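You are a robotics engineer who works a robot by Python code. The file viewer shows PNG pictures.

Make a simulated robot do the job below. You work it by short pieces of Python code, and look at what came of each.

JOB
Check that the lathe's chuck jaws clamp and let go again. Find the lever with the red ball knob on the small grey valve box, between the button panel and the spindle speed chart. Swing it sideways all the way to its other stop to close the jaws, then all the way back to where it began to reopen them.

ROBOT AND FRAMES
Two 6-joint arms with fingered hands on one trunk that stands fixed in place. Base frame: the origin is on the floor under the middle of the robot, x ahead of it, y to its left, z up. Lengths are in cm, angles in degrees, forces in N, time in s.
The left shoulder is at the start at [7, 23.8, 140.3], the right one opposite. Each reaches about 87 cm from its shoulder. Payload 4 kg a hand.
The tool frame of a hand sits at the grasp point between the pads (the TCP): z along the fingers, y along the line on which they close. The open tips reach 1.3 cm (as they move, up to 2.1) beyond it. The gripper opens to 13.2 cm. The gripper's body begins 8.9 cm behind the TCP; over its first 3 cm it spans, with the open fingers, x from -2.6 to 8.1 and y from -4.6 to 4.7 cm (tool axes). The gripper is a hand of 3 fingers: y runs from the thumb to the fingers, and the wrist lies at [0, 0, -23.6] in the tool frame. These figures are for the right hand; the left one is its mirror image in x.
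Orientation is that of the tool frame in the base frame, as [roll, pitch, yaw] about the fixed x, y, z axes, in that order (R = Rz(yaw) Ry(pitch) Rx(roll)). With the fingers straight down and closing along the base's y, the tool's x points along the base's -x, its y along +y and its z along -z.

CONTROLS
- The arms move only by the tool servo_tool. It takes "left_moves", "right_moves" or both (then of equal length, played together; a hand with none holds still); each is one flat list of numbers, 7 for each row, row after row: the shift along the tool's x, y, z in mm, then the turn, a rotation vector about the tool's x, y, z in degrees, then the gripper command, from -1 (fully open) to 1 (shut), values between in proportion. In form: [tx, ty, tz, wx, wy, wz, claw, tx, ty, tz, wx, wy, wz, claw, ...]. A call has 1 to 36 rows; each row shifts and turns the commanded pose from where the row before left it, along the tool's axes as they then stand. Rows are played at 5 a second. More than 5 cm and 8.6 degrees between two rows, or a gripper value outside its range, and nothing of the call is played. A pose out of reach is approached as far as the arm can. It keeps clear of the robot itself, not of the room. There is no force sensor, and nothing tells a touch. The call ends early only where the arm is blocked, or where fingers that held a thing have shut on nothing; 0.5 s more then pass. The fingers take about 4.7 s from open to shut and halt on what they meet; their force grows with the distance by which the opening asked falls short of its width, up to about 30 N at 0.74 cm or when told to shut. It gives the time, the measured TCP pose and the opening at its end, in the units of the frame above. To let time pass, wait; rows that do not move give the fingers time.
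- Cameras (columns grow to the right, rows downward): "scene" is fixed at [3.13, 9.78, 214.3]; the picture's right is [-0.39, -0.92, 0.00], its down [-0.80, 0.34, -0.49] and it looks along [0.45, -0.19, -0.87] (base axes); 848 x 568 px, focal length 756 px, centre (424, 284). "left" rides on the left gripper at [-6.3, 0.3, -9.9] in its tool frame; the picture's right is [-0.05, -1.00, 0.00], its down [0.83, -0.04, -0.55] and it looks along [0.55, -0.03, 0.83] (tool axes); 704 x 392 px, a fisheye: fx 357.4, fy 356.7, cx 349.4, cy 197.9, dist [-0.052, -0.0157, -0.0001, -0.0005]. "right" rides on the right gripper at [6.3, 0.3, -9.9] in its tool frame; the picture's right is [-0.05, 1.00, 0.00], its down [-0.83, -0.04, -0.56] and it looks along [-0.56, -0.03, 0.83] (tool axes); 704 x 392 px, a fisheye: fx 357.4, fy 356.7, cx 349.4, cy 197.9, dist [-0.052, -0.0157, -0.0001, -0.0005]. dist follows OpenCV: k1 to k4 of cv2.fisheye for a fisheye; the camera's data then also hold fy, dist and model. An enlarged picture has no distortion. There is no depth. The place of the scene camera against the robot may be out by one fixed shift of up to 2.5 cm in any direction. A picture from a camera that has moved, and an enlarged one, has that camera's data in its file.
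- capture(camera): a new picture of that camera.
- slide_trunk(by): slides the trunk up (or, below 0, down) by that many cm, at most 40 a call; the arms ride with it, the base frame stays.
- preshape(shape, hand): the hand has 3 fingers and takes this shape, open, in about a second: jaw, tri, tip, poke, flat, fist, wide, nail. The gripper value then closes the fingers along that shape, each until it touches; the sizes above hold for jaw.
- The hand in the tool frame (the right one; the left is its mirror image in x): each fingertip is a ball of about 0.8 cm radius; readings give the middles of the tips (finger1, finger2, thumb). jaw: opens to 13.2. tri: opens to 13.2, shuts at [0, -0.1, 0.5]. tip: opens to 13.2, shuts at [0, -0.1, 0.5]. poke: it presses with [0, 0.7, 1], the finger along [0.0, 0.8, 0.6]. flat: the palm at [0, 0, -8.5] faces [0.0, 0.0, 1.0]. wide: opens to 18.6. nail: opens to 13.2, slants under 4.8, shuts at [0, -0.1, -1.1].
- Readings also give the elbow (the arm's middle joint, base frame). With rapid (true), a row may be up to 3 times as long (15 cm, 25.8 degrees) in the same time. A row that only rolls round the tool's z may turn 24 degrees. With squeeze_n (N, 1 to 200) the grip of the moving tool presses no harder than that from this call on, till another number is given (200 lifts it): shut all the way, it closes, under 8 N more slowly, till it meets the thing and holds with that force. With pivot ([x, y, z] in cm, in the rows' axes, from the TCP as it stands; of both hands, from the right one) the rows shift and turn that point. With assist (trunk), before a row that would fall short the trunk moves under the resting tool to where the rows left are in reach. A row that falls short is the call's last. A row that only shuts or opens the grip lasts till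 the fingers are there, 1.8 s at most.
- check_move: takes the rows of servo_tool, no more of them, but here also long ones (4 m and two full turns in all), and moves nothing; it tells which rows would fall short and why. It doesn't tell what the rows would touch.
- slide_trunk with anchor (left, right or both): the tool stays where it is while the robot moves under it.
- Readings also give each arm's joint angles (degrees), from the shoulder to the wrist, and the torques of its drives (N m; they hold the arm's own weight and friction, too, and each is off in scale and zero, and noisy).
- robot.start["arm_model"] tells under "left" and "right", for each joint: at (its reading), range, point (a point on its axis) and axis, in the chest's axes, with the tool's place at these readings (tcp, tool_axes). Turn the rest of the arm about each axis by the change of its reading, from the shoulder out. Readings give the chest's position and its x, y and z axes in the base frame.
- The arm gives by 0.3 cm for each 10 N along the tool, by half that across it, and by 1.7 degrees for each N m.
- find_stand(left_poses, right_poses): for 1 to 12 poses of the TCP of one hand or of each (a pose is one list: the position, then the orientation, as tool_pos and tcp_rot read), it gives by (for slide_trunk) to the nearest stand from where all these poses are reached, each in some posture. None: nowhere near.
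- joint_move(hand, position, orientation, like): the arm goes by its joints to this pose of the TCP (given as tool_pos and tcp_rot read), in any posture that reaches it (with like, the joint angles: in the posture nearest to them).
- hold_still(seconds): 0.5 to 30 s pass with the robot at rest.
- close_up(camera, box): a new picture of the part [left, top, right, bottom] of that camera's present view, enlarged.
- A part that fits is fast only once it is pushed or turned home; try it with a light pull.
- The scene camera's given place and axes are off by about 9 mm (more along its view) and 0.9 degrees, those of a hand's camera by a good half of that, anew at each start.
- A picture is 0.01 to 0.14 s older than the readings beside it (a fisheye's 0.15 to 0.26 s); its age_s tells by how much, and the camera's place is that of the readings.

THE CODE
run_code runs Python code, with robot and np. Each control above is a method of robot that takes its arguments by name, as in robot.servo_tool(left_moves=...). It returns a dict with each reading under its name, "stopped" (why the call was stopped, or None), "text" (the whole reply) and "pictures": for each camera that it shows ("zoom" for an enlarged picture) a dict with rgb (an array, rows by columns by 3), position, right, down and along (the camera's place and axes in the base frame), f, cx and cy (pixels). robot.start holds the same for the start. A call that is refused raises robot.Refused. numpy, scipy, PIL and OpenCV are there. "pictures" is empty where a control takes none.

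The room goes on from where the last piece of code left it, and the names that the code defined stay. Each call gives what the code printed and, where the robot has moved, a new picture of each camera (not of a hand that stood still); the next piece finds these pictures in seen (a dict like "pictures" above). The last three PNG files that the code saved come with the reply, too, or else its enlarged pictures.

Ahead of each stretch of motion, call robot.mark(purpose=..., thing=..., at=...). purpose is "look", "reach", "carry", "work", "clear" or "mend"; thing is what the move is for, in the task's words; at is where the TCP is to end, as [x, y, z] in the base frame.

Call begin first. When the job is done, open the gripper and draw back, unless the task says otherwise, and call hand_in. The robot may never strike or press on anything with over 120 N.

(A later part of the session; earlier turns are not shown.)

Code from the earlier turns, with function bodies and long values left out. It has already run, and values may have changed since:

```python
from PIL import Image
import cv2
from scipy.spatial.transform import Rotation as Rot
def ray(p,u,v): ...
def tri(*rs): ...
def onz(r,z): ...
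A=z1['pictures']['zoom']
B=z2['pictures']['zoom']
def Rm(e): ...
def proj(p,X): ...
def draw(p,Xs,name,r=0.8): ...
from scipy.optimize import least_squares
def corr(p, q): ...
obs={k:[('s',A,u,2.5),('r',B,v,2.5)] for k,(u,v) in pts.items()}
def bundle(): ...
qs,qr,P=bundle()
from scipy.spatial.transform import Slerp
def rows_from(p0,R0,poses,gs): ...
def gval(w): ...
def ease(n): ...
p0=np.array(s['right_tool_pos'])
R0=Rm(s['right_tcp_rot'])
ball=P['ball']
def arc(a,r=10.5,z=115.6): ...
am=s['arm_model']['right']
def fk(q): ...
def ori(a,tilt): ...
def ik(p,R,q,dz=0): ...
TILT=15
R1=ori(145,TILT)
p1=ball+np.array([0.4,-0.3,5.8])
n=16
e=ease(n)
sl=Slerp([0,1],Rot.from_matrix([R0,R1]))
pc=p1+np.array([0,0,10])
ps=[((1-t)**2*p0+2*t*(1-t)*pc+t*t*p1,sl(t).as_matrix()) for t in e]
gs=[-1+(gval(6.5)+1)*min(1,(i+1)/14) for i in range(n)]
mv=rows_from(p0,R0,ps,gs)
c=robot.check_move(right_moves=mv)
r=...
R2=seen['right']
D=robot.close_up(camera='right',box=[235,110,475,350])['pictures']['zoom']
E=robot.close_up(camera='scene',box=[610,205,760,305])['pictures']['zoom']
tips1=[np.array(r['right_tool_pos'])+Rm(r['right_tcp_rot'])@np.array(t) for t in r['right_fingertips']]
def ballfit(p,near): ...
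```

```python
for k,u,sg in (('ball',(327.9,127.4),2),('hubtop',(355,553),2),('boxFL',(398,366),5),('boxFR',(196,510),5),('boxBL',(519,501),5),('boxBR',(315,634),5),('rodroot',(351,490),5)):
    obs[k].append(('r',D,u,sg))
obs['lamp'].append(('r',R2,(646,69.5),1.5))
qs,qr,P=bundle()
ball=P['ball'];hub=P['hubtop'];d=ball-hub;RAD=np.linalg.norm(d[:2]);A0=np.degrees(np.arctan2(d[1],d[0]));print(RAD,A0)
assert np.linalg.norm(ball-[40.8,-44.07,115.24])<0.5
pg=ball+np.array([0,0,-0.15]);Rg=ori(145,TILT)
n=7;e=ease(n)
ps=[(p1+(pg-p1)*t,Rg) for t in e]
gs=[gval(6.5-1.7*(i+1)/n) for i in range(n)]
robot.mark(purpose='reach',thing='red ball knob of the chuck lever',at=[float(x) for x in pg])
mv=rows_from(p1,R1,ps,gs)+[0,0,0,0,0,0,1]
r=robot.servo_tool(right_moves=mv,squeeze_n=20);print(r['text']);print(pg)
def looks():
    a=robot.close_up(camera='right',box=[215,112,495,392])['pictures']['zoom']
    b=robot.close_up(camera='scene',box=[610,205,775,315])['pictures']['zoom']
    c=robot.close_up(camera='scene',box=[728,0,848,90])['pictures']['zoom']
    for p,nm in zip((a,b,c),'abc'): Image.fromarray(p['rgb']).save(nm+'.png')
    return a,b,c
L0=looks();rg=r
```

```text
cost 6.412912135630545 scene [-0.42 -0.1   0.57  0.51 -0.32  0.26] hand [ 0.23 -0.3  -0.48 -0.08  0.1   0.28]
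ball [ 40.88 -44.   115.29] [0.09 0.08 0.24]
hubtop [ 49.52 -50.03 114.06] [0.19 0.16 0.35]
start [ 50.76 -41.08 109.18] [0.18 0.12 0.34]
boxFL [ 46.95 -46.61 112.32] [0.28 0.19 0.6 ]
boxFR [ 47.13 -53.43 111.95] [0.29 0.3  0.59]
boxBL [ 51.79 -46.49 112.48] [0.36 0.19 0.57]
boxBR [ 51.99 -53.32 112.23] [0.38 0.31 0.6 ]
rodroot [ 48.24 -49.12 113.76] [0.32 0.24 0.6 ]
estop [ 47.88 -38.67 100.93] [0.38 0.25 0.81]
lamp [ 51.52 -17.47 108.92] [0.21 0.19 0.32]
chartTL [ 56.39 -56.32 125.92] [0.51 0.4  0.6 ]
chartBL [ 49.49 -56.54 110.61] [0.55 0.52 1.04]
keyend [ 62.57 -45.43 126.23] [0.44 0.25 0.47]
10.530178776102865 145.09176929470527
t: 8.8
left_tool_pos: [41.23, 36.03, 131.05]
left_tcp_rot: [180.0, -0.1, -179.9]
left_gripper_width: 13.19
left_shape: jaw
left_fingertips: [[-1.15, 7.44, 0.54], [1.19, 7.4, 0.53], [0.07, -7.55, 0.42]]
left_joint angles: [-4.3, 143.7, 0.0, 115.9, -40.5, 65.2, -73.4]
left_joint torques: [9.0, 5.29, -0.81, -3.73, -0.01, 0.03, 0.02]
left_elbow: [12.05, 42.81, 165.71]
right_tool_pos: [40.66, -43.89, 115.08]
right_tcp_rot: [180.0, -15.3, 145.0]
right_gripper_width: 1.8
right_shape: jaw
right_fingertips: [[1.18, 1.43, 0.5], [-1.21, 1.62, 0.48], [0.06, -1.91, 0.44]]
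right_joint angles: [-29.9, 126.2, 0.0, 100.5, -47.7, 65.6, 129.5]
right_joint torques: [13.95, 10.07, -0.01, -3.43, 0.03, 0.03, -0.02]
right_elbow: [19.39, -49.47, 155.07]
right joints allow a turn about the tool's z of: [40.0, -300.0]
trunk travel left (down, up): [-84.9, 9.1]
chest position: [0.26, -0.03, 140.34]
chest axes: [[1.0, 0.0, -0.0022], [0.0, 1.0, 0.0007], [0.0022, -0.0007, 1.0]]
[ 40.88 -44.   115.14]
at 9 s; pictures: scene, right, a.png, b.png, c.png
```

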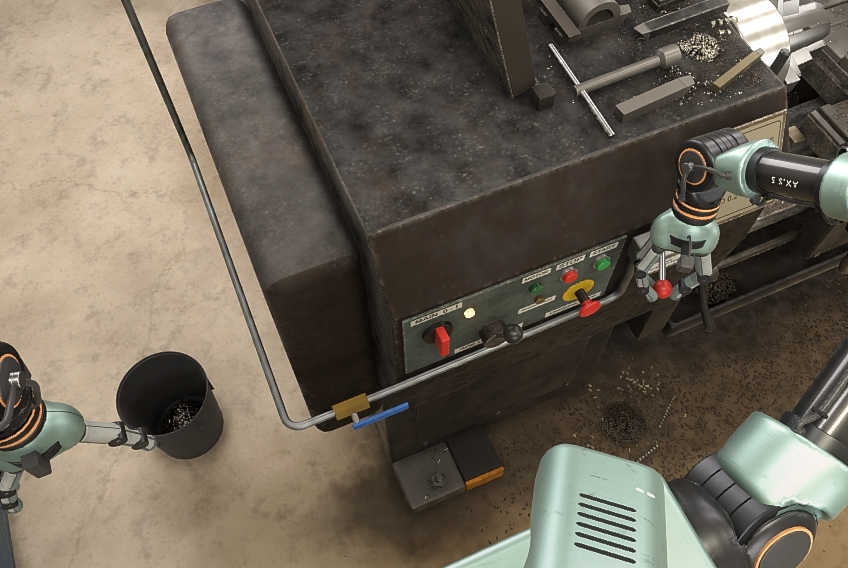

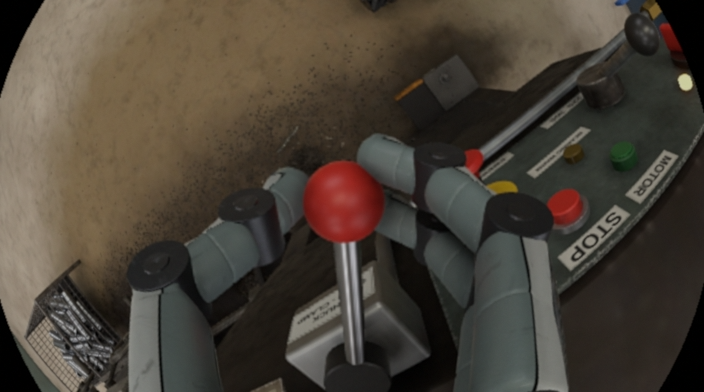

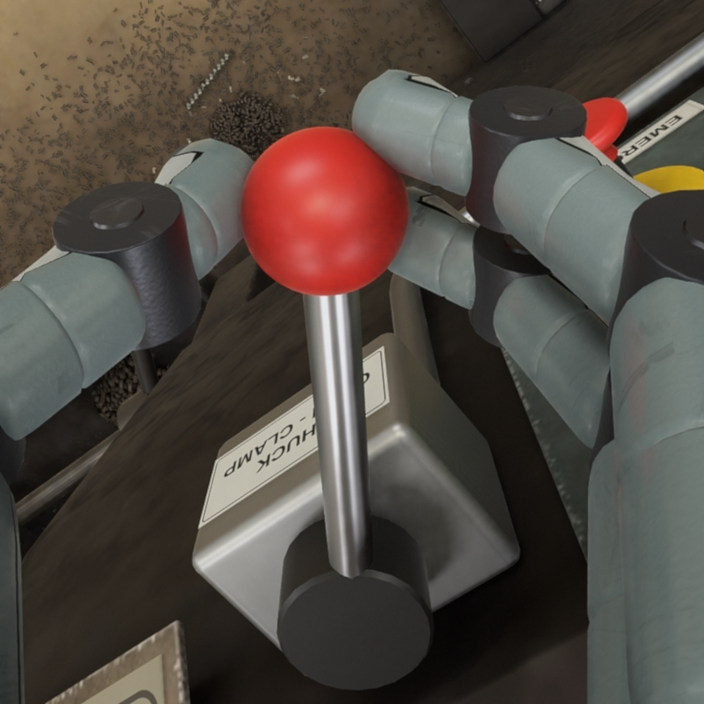

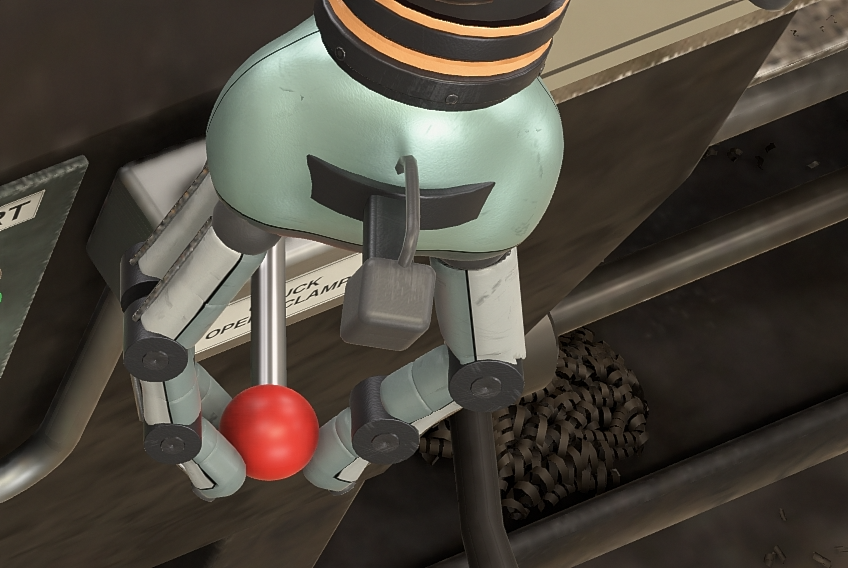

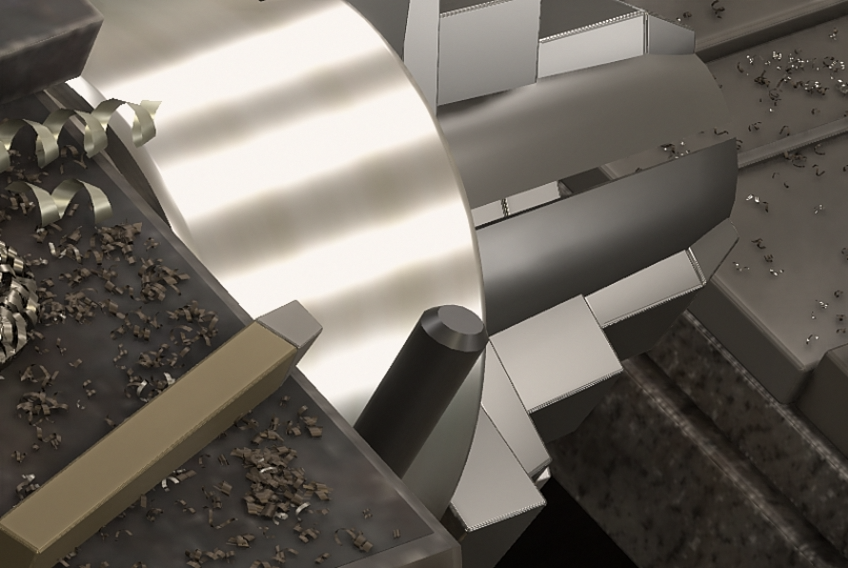

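```python
pG=(pg+np.array(rg['right_tool_pos']))/2;RG=ori(145,15.2)
def sw(a):
    Z=Rot.from_euler('z',a,degrees=True).as_matrix()
    return hub+Z@(pG-hub),Z@RG
def swing(a0,a1,n):
    ps=[sw(a0+(a1-a0)*t) for t in ease(n)]
    return rows_from(*sw(a0),ps,[1]*n)
def lever(b,a):
    pb=corr(b,qs);u,an=ballfit(pb,proj(pb,sw(a)[0]))
    X=onz(ray(pb,*u),ball[2]);d=X-hub
    return X,round(float(np.linalg.norm(d[:2])),2),round(float(np.degrees(np.arctan2(d[1],d[0]))%360),1)
print('before',lever(L0[1],0))
robot.mark(purpose='work',thing='chuck lever with the red ball knob, to CLAMP',at=[float(x) for x in sw(70)[0]])
r=robot.servo_tool(right_moves=swing(0,66,16));print(r['text']);print(sw(66)[0])
L1=looks();print(lever(L1[1],66))
```

```text
before (array([ 40.83, -44.15, 115.29]), 10.49, 145.9)
t: 12.3
left_tool_pos: [41.03, 36.05, 130.99]
left_tcp_rot: [179.9, -0.1, -179.9]
left_gripper_width: 13.19
left_shape: jaw
left_fingertips: [[-1.15, 7.44, 0.54], [1.19, 7.4, 0.53], [0.07, -7.55, 0.42]]
left_joint angles: [-4.3, 143.7, 0.0, 115.9, -40.6, 65.2, -73.4]
left_joint torques: [9.1, 4.91, -0.93, -3.7, 0.04, -0.04, 0.03]
left_elbow: [12.05, 42.81, 165.71]
right_tool_pos: [40.52, -55.73, 115.12]
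right_tcp_rot: [179.9, -15.1, -148.9]
right_gripper_width: 1.77
right_shape: jaw
right_fingertips: [[1.18, 1.43, 0.5], [-1.21, 1.62, 0.48], [0.0, -1.81, 0.27]]
right_joint angles: [-29.3, 120.5, 0.0, 93.2, -68.4, 72.6, 65.1]
right_joint torques: [13.28, 12.23, -0.1, -2.58, 0.15, -0.25, -0.02]
right_elbow: [17.47, -51.28, 153.03]
right joints allow a turn about the tool's z of: [100.0, -230.0]
trunk travel left (down, up): [-84.9, 9.1]
chest position: [0.33, -0.19, 140.25]
chest axes: [[1.0, 0.0, -0.002], [0.0, 1.0, 0.0014], [0.002, -0.0014, 1.0]]
[ 40.4  -55.55 115.11]
(array([ 41.51, -55.26, 115.29]), 9.56, 213.1)
at 12 s; pictures: scene, right, a.png, b.png, c.png
```

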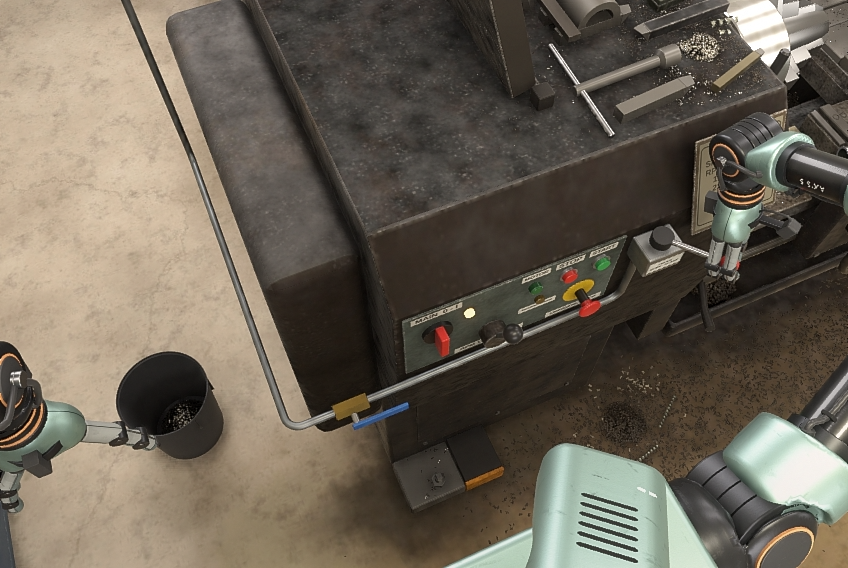

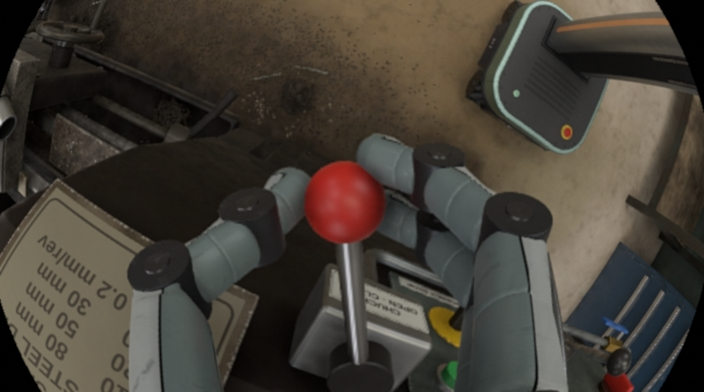

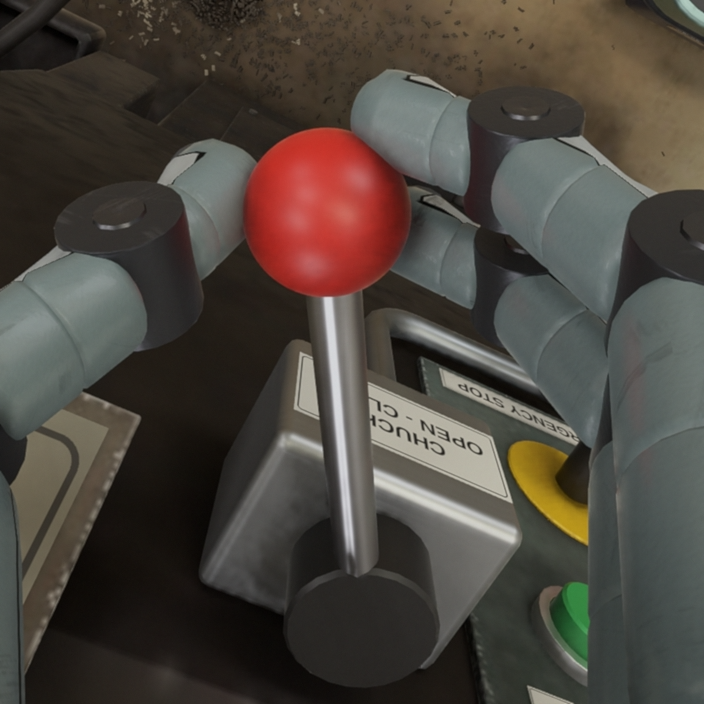

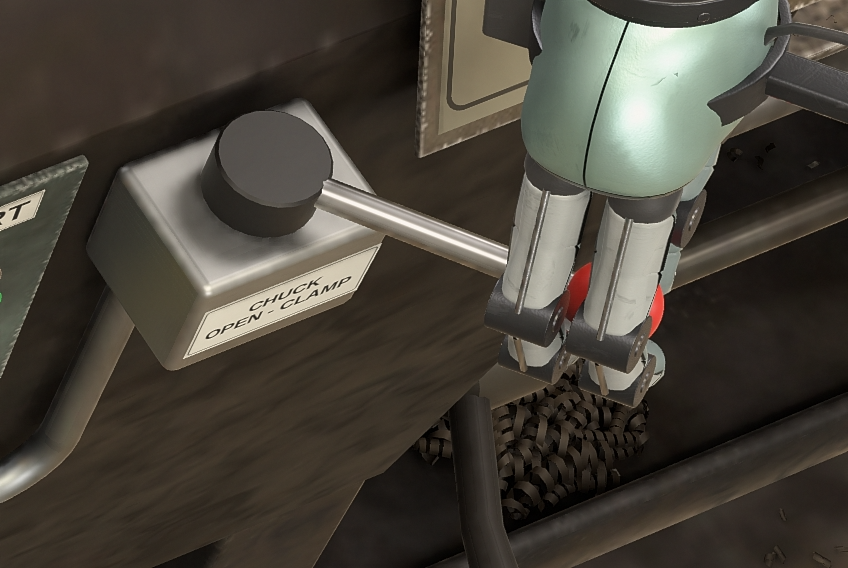

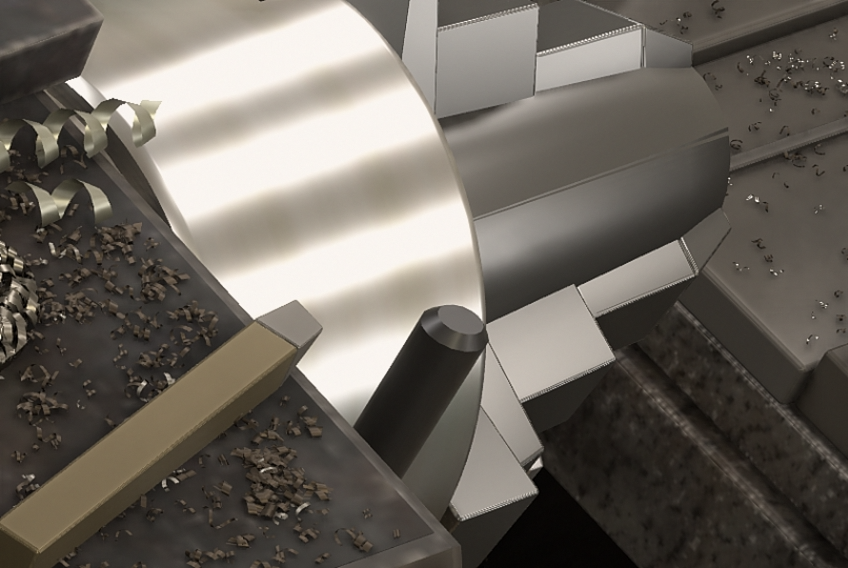

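```python
from scipy.ndimage import map_coordinates
def rodangle(b,guess,rads=(3.8,4.4,5.0,5.6,6.2)):
    pb=corr(b,qs);g=b['rgb'].astype(float).mean(2);out=[]
    an=np.arange(guess-12,guess+12,0.1)
    for rr in rads:
        z=P['rodroot'][2]+(ball[2]-P['rodroot'][2])*(rr-1.6)/(10.5-1.6)
        uv=np.array([proj(pb,[hub[0]+rr*np.cos(t),hub[1]+rr*np.sin(t),z]) for t in np.radians(an)])
        v=map_coordinates(g,[uv[:,1],uv[:,0]],order=1);w=np.clip(v-0.75*v.max(),0,None)
        out.append((an*w).sum()/w.sum())
    return np.array(out)
print(rodangle(L1[1],211))
r66=r
r=robot.servo_tool(right_moves=swing(66,72.5,5));print(r['text']);print(sw(72.5)[0])
L2=looks();print(rodangle(L2[1],216))
```

```text
[211.27 211.46 211.69 212.23 212.69]
t: 13.6
left_tool_pos: [41.08, 36.08, 131.05]
left_tcp_rot: [180.0, -0.1, -179.9]
left_gripper_width: 13.19
left_shape: jaw
left_fingertips: [[-1.15, 7.44, 0.54], [1.19, 7.4, 0.53], [0.07, -7.55, 0.42]]
left_joint angles: [-4.4, 143.8, 0.0, 115.8, -40.4, 65.2, -73.5]
left_joint torques: [8.54, 5.36, -0.6, -3.83, 0.14, -0.11, -0.06]
left_elbow: [12.25, 42.86, 165.68]
right_tool_pos: [40.75, -56.4, 115.2]
right_tcp_rot: [179.6, -14.9, -142.7]
right_gripper_width: 1.76
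right_shape: jaw
right_fingertips: [[1.21, 1.53, 0.5], [-1.17, 1.64, 0.61], [-0.06, -1.67, 0.37]]
right_joint angles: [-30.1, 121.1, 0.0, 92.3, -68.9, 71.3, 58.8]
right_joint torques: [14.82, 13.75, -0.2, -4.99, -1.08, -1.31, -0.12]
right_elbow: [17.73, -51.21, 153.29]
right joints allow a turn about the tool's z of: [110.0, -230.0]
trunk travel left (down, up): [-84.9, 9.1]
chest position: [0.22, -0.08, 140.26]
chest axes: [[1.0, -0.0002, -0.0009], [0.0002, 1.0, 0.0003], [0.0009, -0.0003, 1.0]]
[ 41.09 -56.54 115.11]
[214.64 214.83 214.97 215.53 215.76]
at 14 s; pictures: scene, right, a.png, b.png, c.png
```

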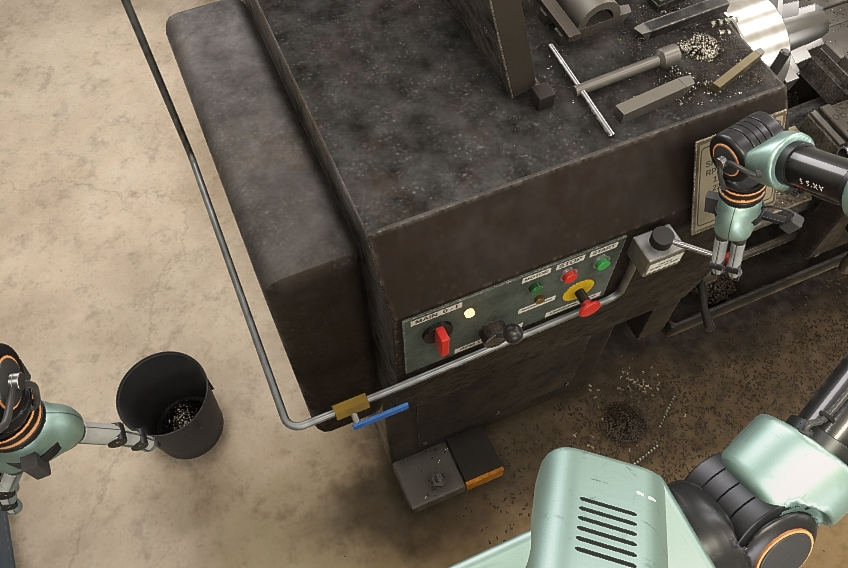

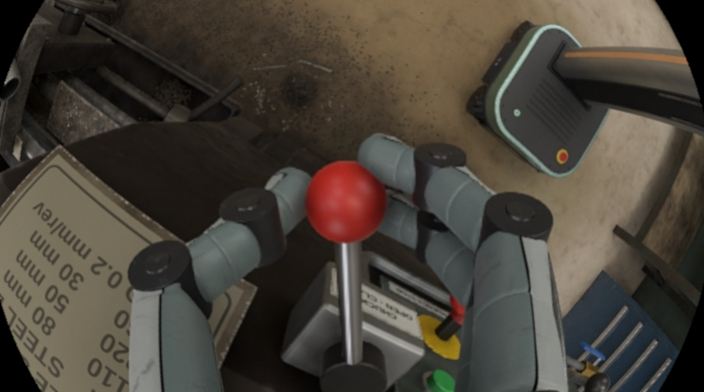

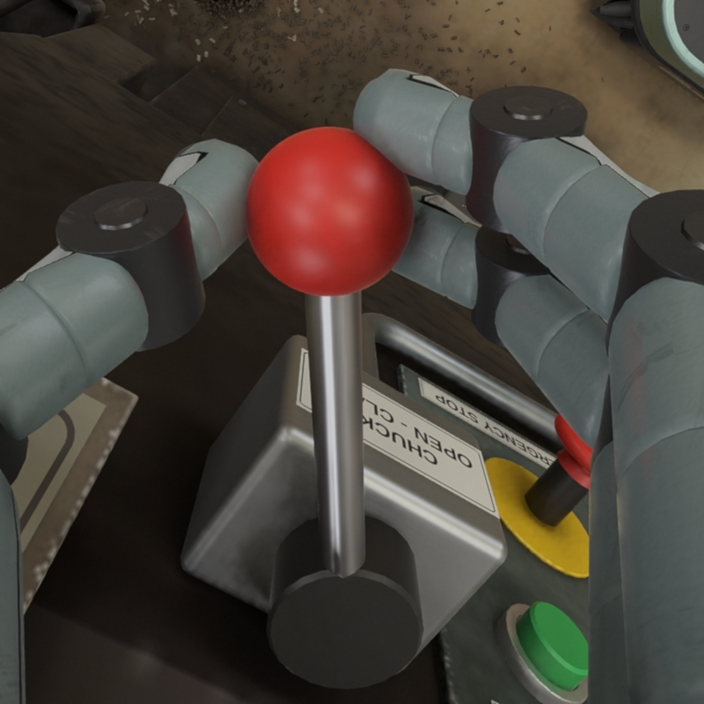

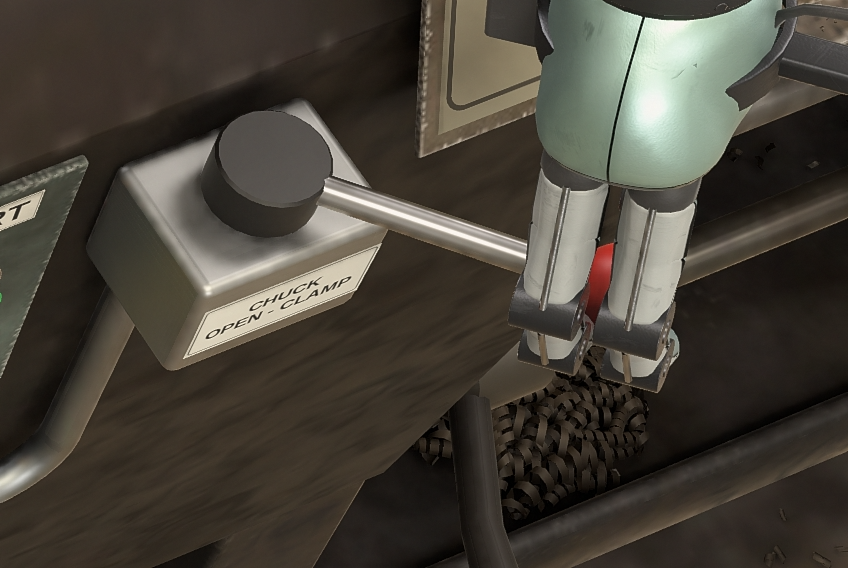

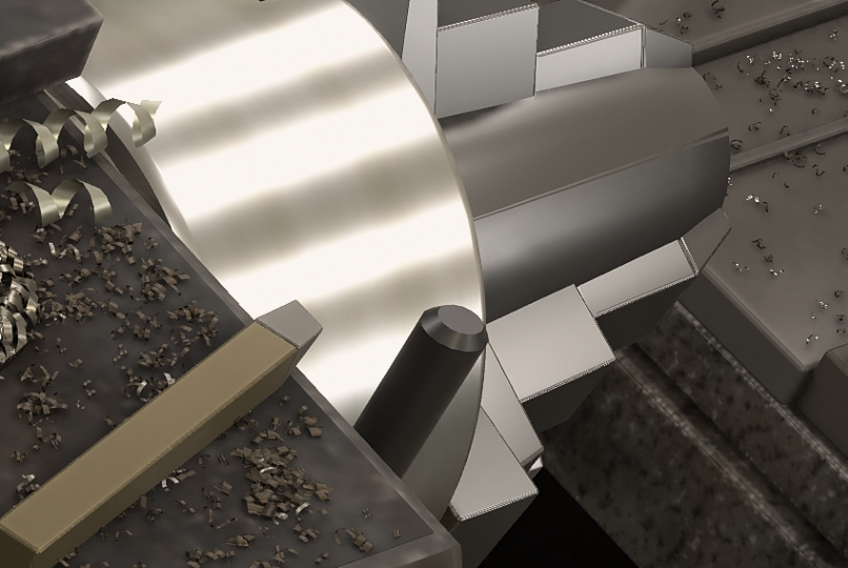

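```python
robot.mark(purpose='work',thing='chuck lever with the red ball knob, back to OPEN',at=[float(x) for x in sw(-1.2)[0]])
r=robot.servo_tool(right_moves=swing(72.5,-1.2,18));print(r['text']);print(sw(-1.2)[0])
L3=looks();print(lever(L3[1],0),'start',lever(L0[1],0))
```

```text
t: 17.5
left_tool_pos: [41.0, 36.06, 131.08]
left_tcp_rot: [179.9, -0.1, -179.9]
left_gripper_width: 13.19
left_shape: jaw
left_fingertips: [[-1.15, 7.44, 0.54], [1.19, 7.4, 0.53], [0.07, -7.55, 0.42]]
left_joint angles: [-4.4, 143.8, 0.0, 115.9, -40.5, 65.2, -73.5]
left_joint torques: [8.55, 5.18, -0.8, -3.78, 0.11, -0.07, -0.04]
left_elbow: [12.25, 42.86, 165.68]
right_tool_pos: [40.73, -43.86, 115.06]
right_tcp_rot: [-179.9, -15.2, 144.0]
right_gripper_width: 1.68
right_shape: jaw
right_fingertips: [[1.3, 1.27, 0.5], [-1.23, 1.57, 0.54], [0.06, -1.92, 0.35]]
right_joint angles: [-30.2, 126.6, 0.0, 100.4, -47.1, 65.3, 130.2]
right_joint torques: [13.65, 10.77, 0.2, -3.9, 0.73, -0.78, -0.04]
right_elbow: [19.16, -49.68, 155.22]
right joints allow a turn about the tool's z of: [40.0, -300.0]
trunk travel left (down, up): [-84.9, 9.1]
chest position: [0.24, -0.09, 140.28]
chest axes: [[1.0, -0.0003, -0.0013], [0.0003, 1.0, 0.001], [0.0013, -0.001, 1.0]]
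[ 40.9  -43.76 115.11]
(array([ 40.83, -44.15, 115.29]), 10.49, 145.9) start (array([ 40.83, -44.15, 115.29]), 10.49, 145.9)
at 18 s; pictures: scene, right, a.png, b.png, c.png
```

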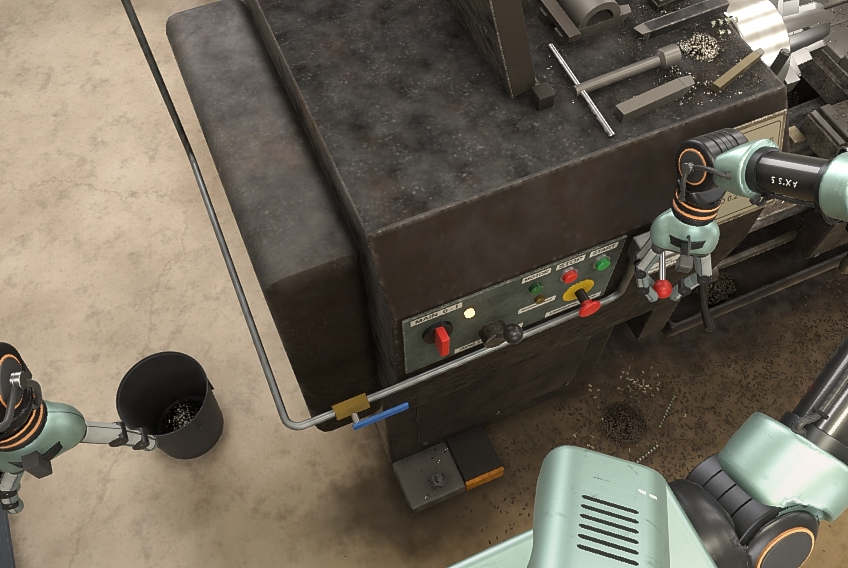

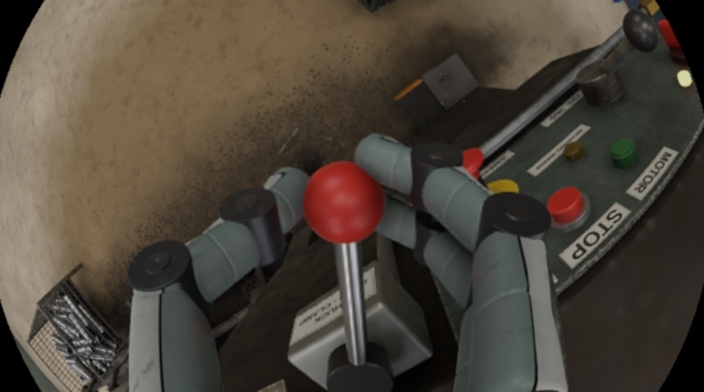

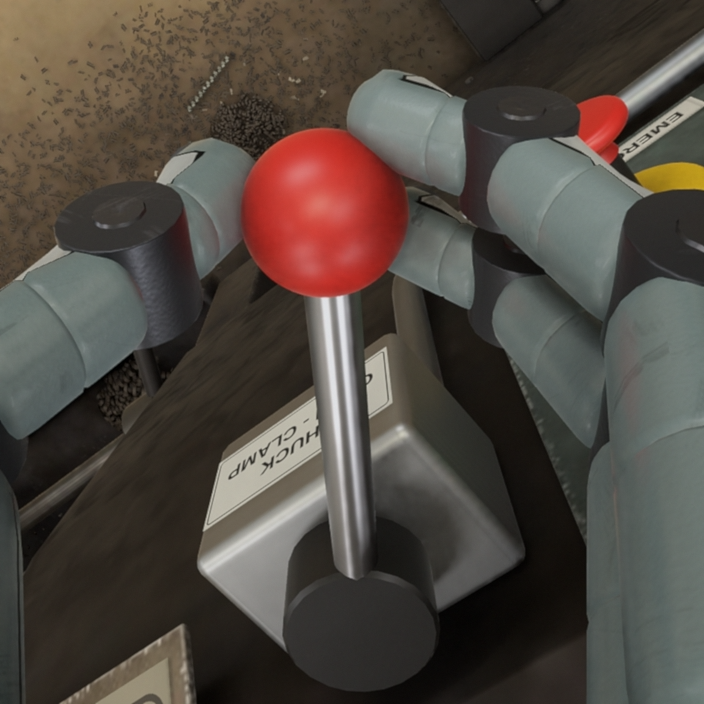

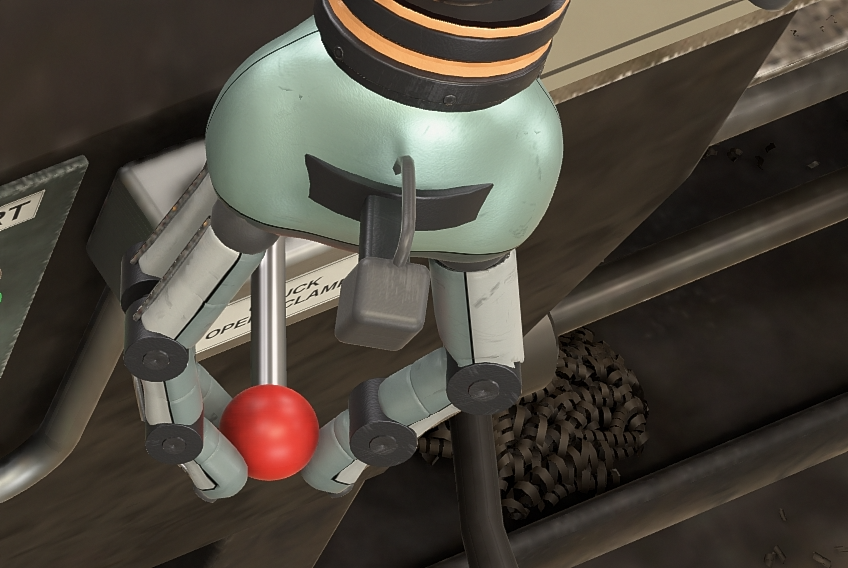

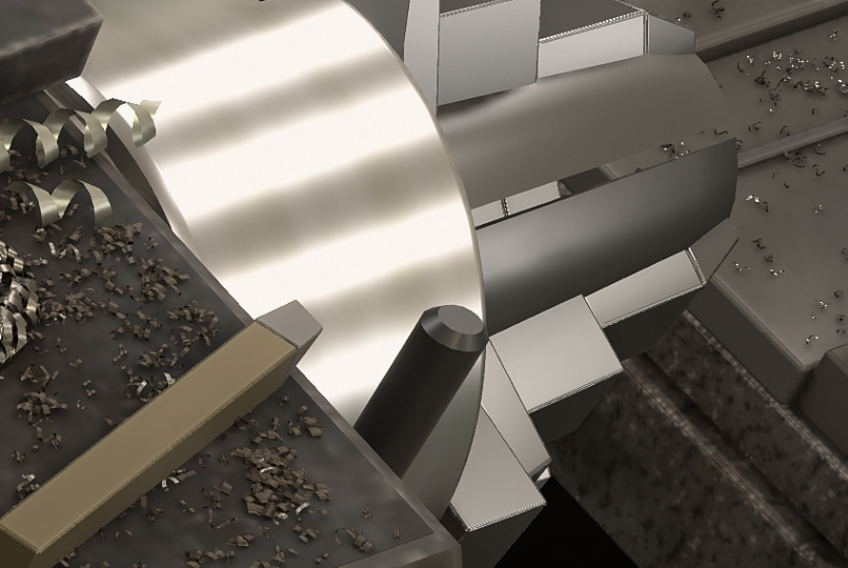

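```python
pa,Ra=sw(-1.2);pe=pa+np.array([-5,2.5,16]);pc=pa+np.array([0,0,9])
n=11
ps=[((1-t)**2*pa+2*t*(1-t)*pc+t*t*pe,Ra) for t in ease(n)]
g0=gval(5.2);gs=[g0+(-1-g0)*(i+1)/n for i in range(n)];gs[-1]=-1
mv=[0,0,0,0,0,0,g0]+rows_from(pa,Ra,ps,gs)
c=robot.check_move(right_moves=mv);print(c['text'])
if 'every row is in reach' in c['text']:
    robot.mark(purpose='clear',thing='red ball knob of the chuck lever',at=[float(x) for x in pe])
    r=robot.servo_tool(right_moves=mv);print(r['text'])
    L4=looks();print(lever(L4[1],0))
    Image.fromarray(robot.close_up(camera='scene',box=[300,220,660,460])['pictures']['zoom']['rgb']).save('a.png')
```

```text
every row is in reach
right fingertips at the last pose, as now bent (base frame): [[35.6, -39.4, 131.0], [37.7, -40.5, 130.4], [34.7, -42.7, 130.8]]
t: 21.9
left_tool_pos: [41.01, 36.11, 131.0]
left_tcp_rot: [180.0, -0.1, -179.9]
left_gripper_width: 13.19
left_shape: jaw
left_fingertips: [[-1.15, 7.44, 0.54], [1.19, 7.4, 0.53], [0.07, -7.55, 0.42]]
left_joint angles: [-4.4, 143.8, 0.0, 115.9, -40.5, 65.2, -73.5]
left_joint torques: [8.91, 5.15, -0.81, -3.86, 0.01, -0.06, 0.04]
left_elbow: [12.25, 42.86, 165.68]
right_tool_pos: [35.87, -41.21, 131.15]
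right_tcp_rot: [-179.9, -15.4, 143.7]
right_gripper_width: 13.13
right_shape: jaw
right_fingertips: [[1.22, 7.41, 0.52], [-1.18, 7.42, 0.45], [0.0, -7.49, 0.42]]
right_joint angles: [0.7, 122.4, 0.0, 108.4, -46.9, 90.5, 141.0]
right_joint torques: [7.36, 10.84, -0.09, -3.03, 0.2, 0.07, -0.12]
right_elbow: [9.79, -50.98, 157.2]
right joints allow a turn about the tool's z of: [30.0, -310.0]
trunk travel left (down, up): [-84.9, 9.1]
chest position: [0.27, -0.1, 140.37]
chest axes: [[1.0, 0.0, -0.0016], [0.0, 1.0, 0.0005], [0.0016, -0.0005, 1.0]]
(array([ 40.85, -44.  , 115.29]), 10.56, 145.2)
at 22 s; pictures: scene, right, b.png, c.png, a.png
```

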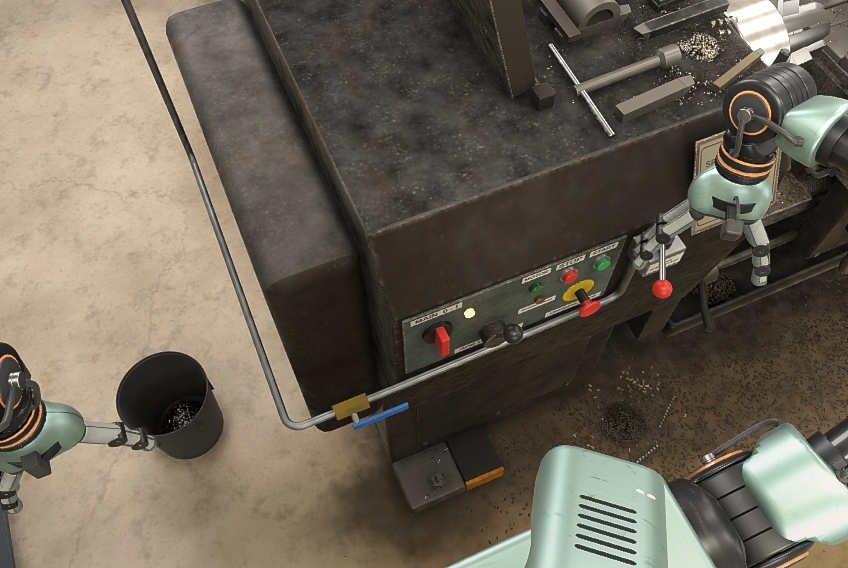

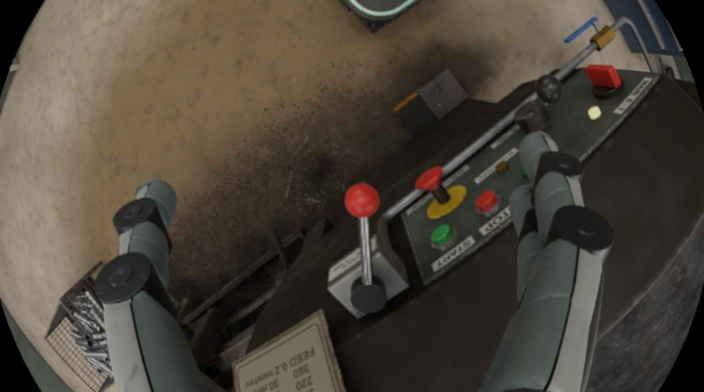

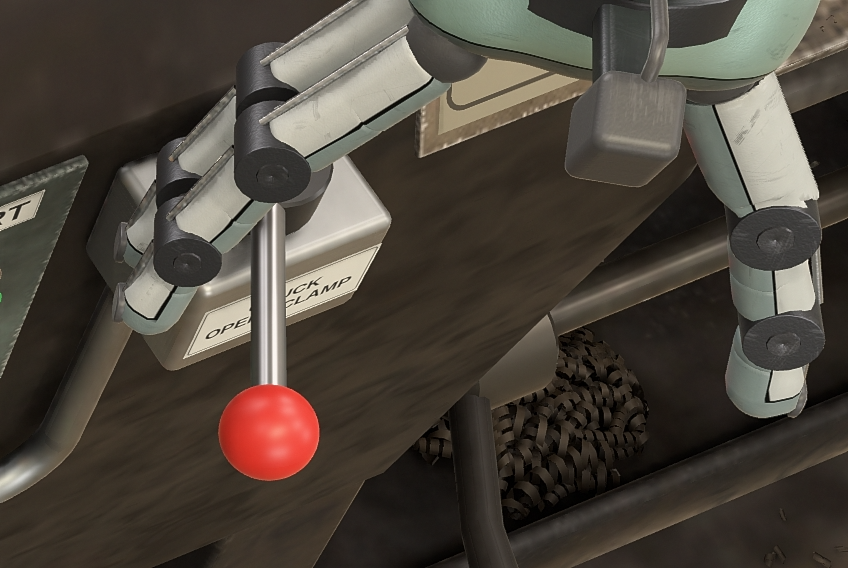

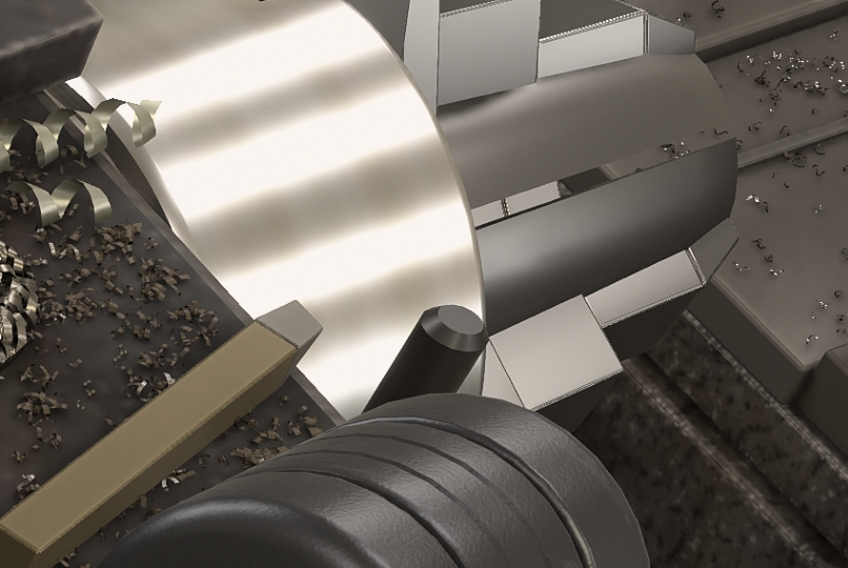

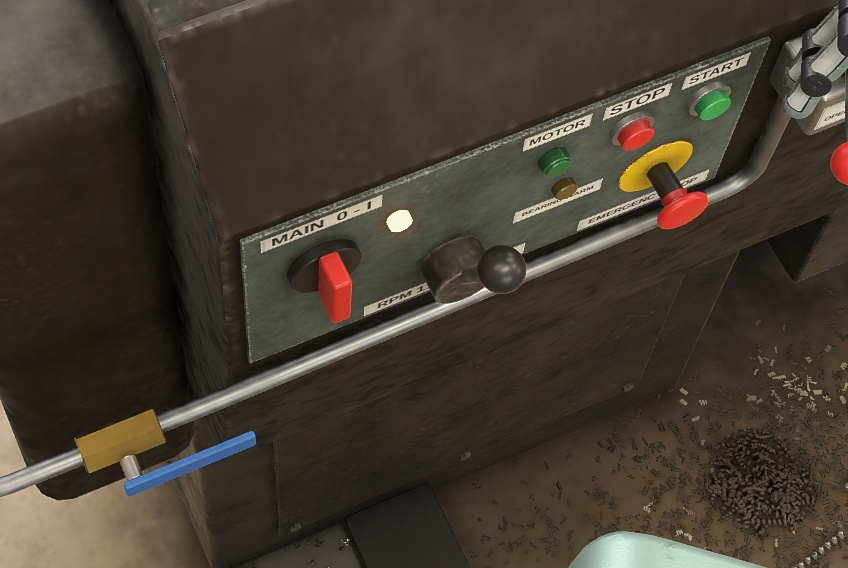

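Request:
hand_in()

```text
Handed in.
```

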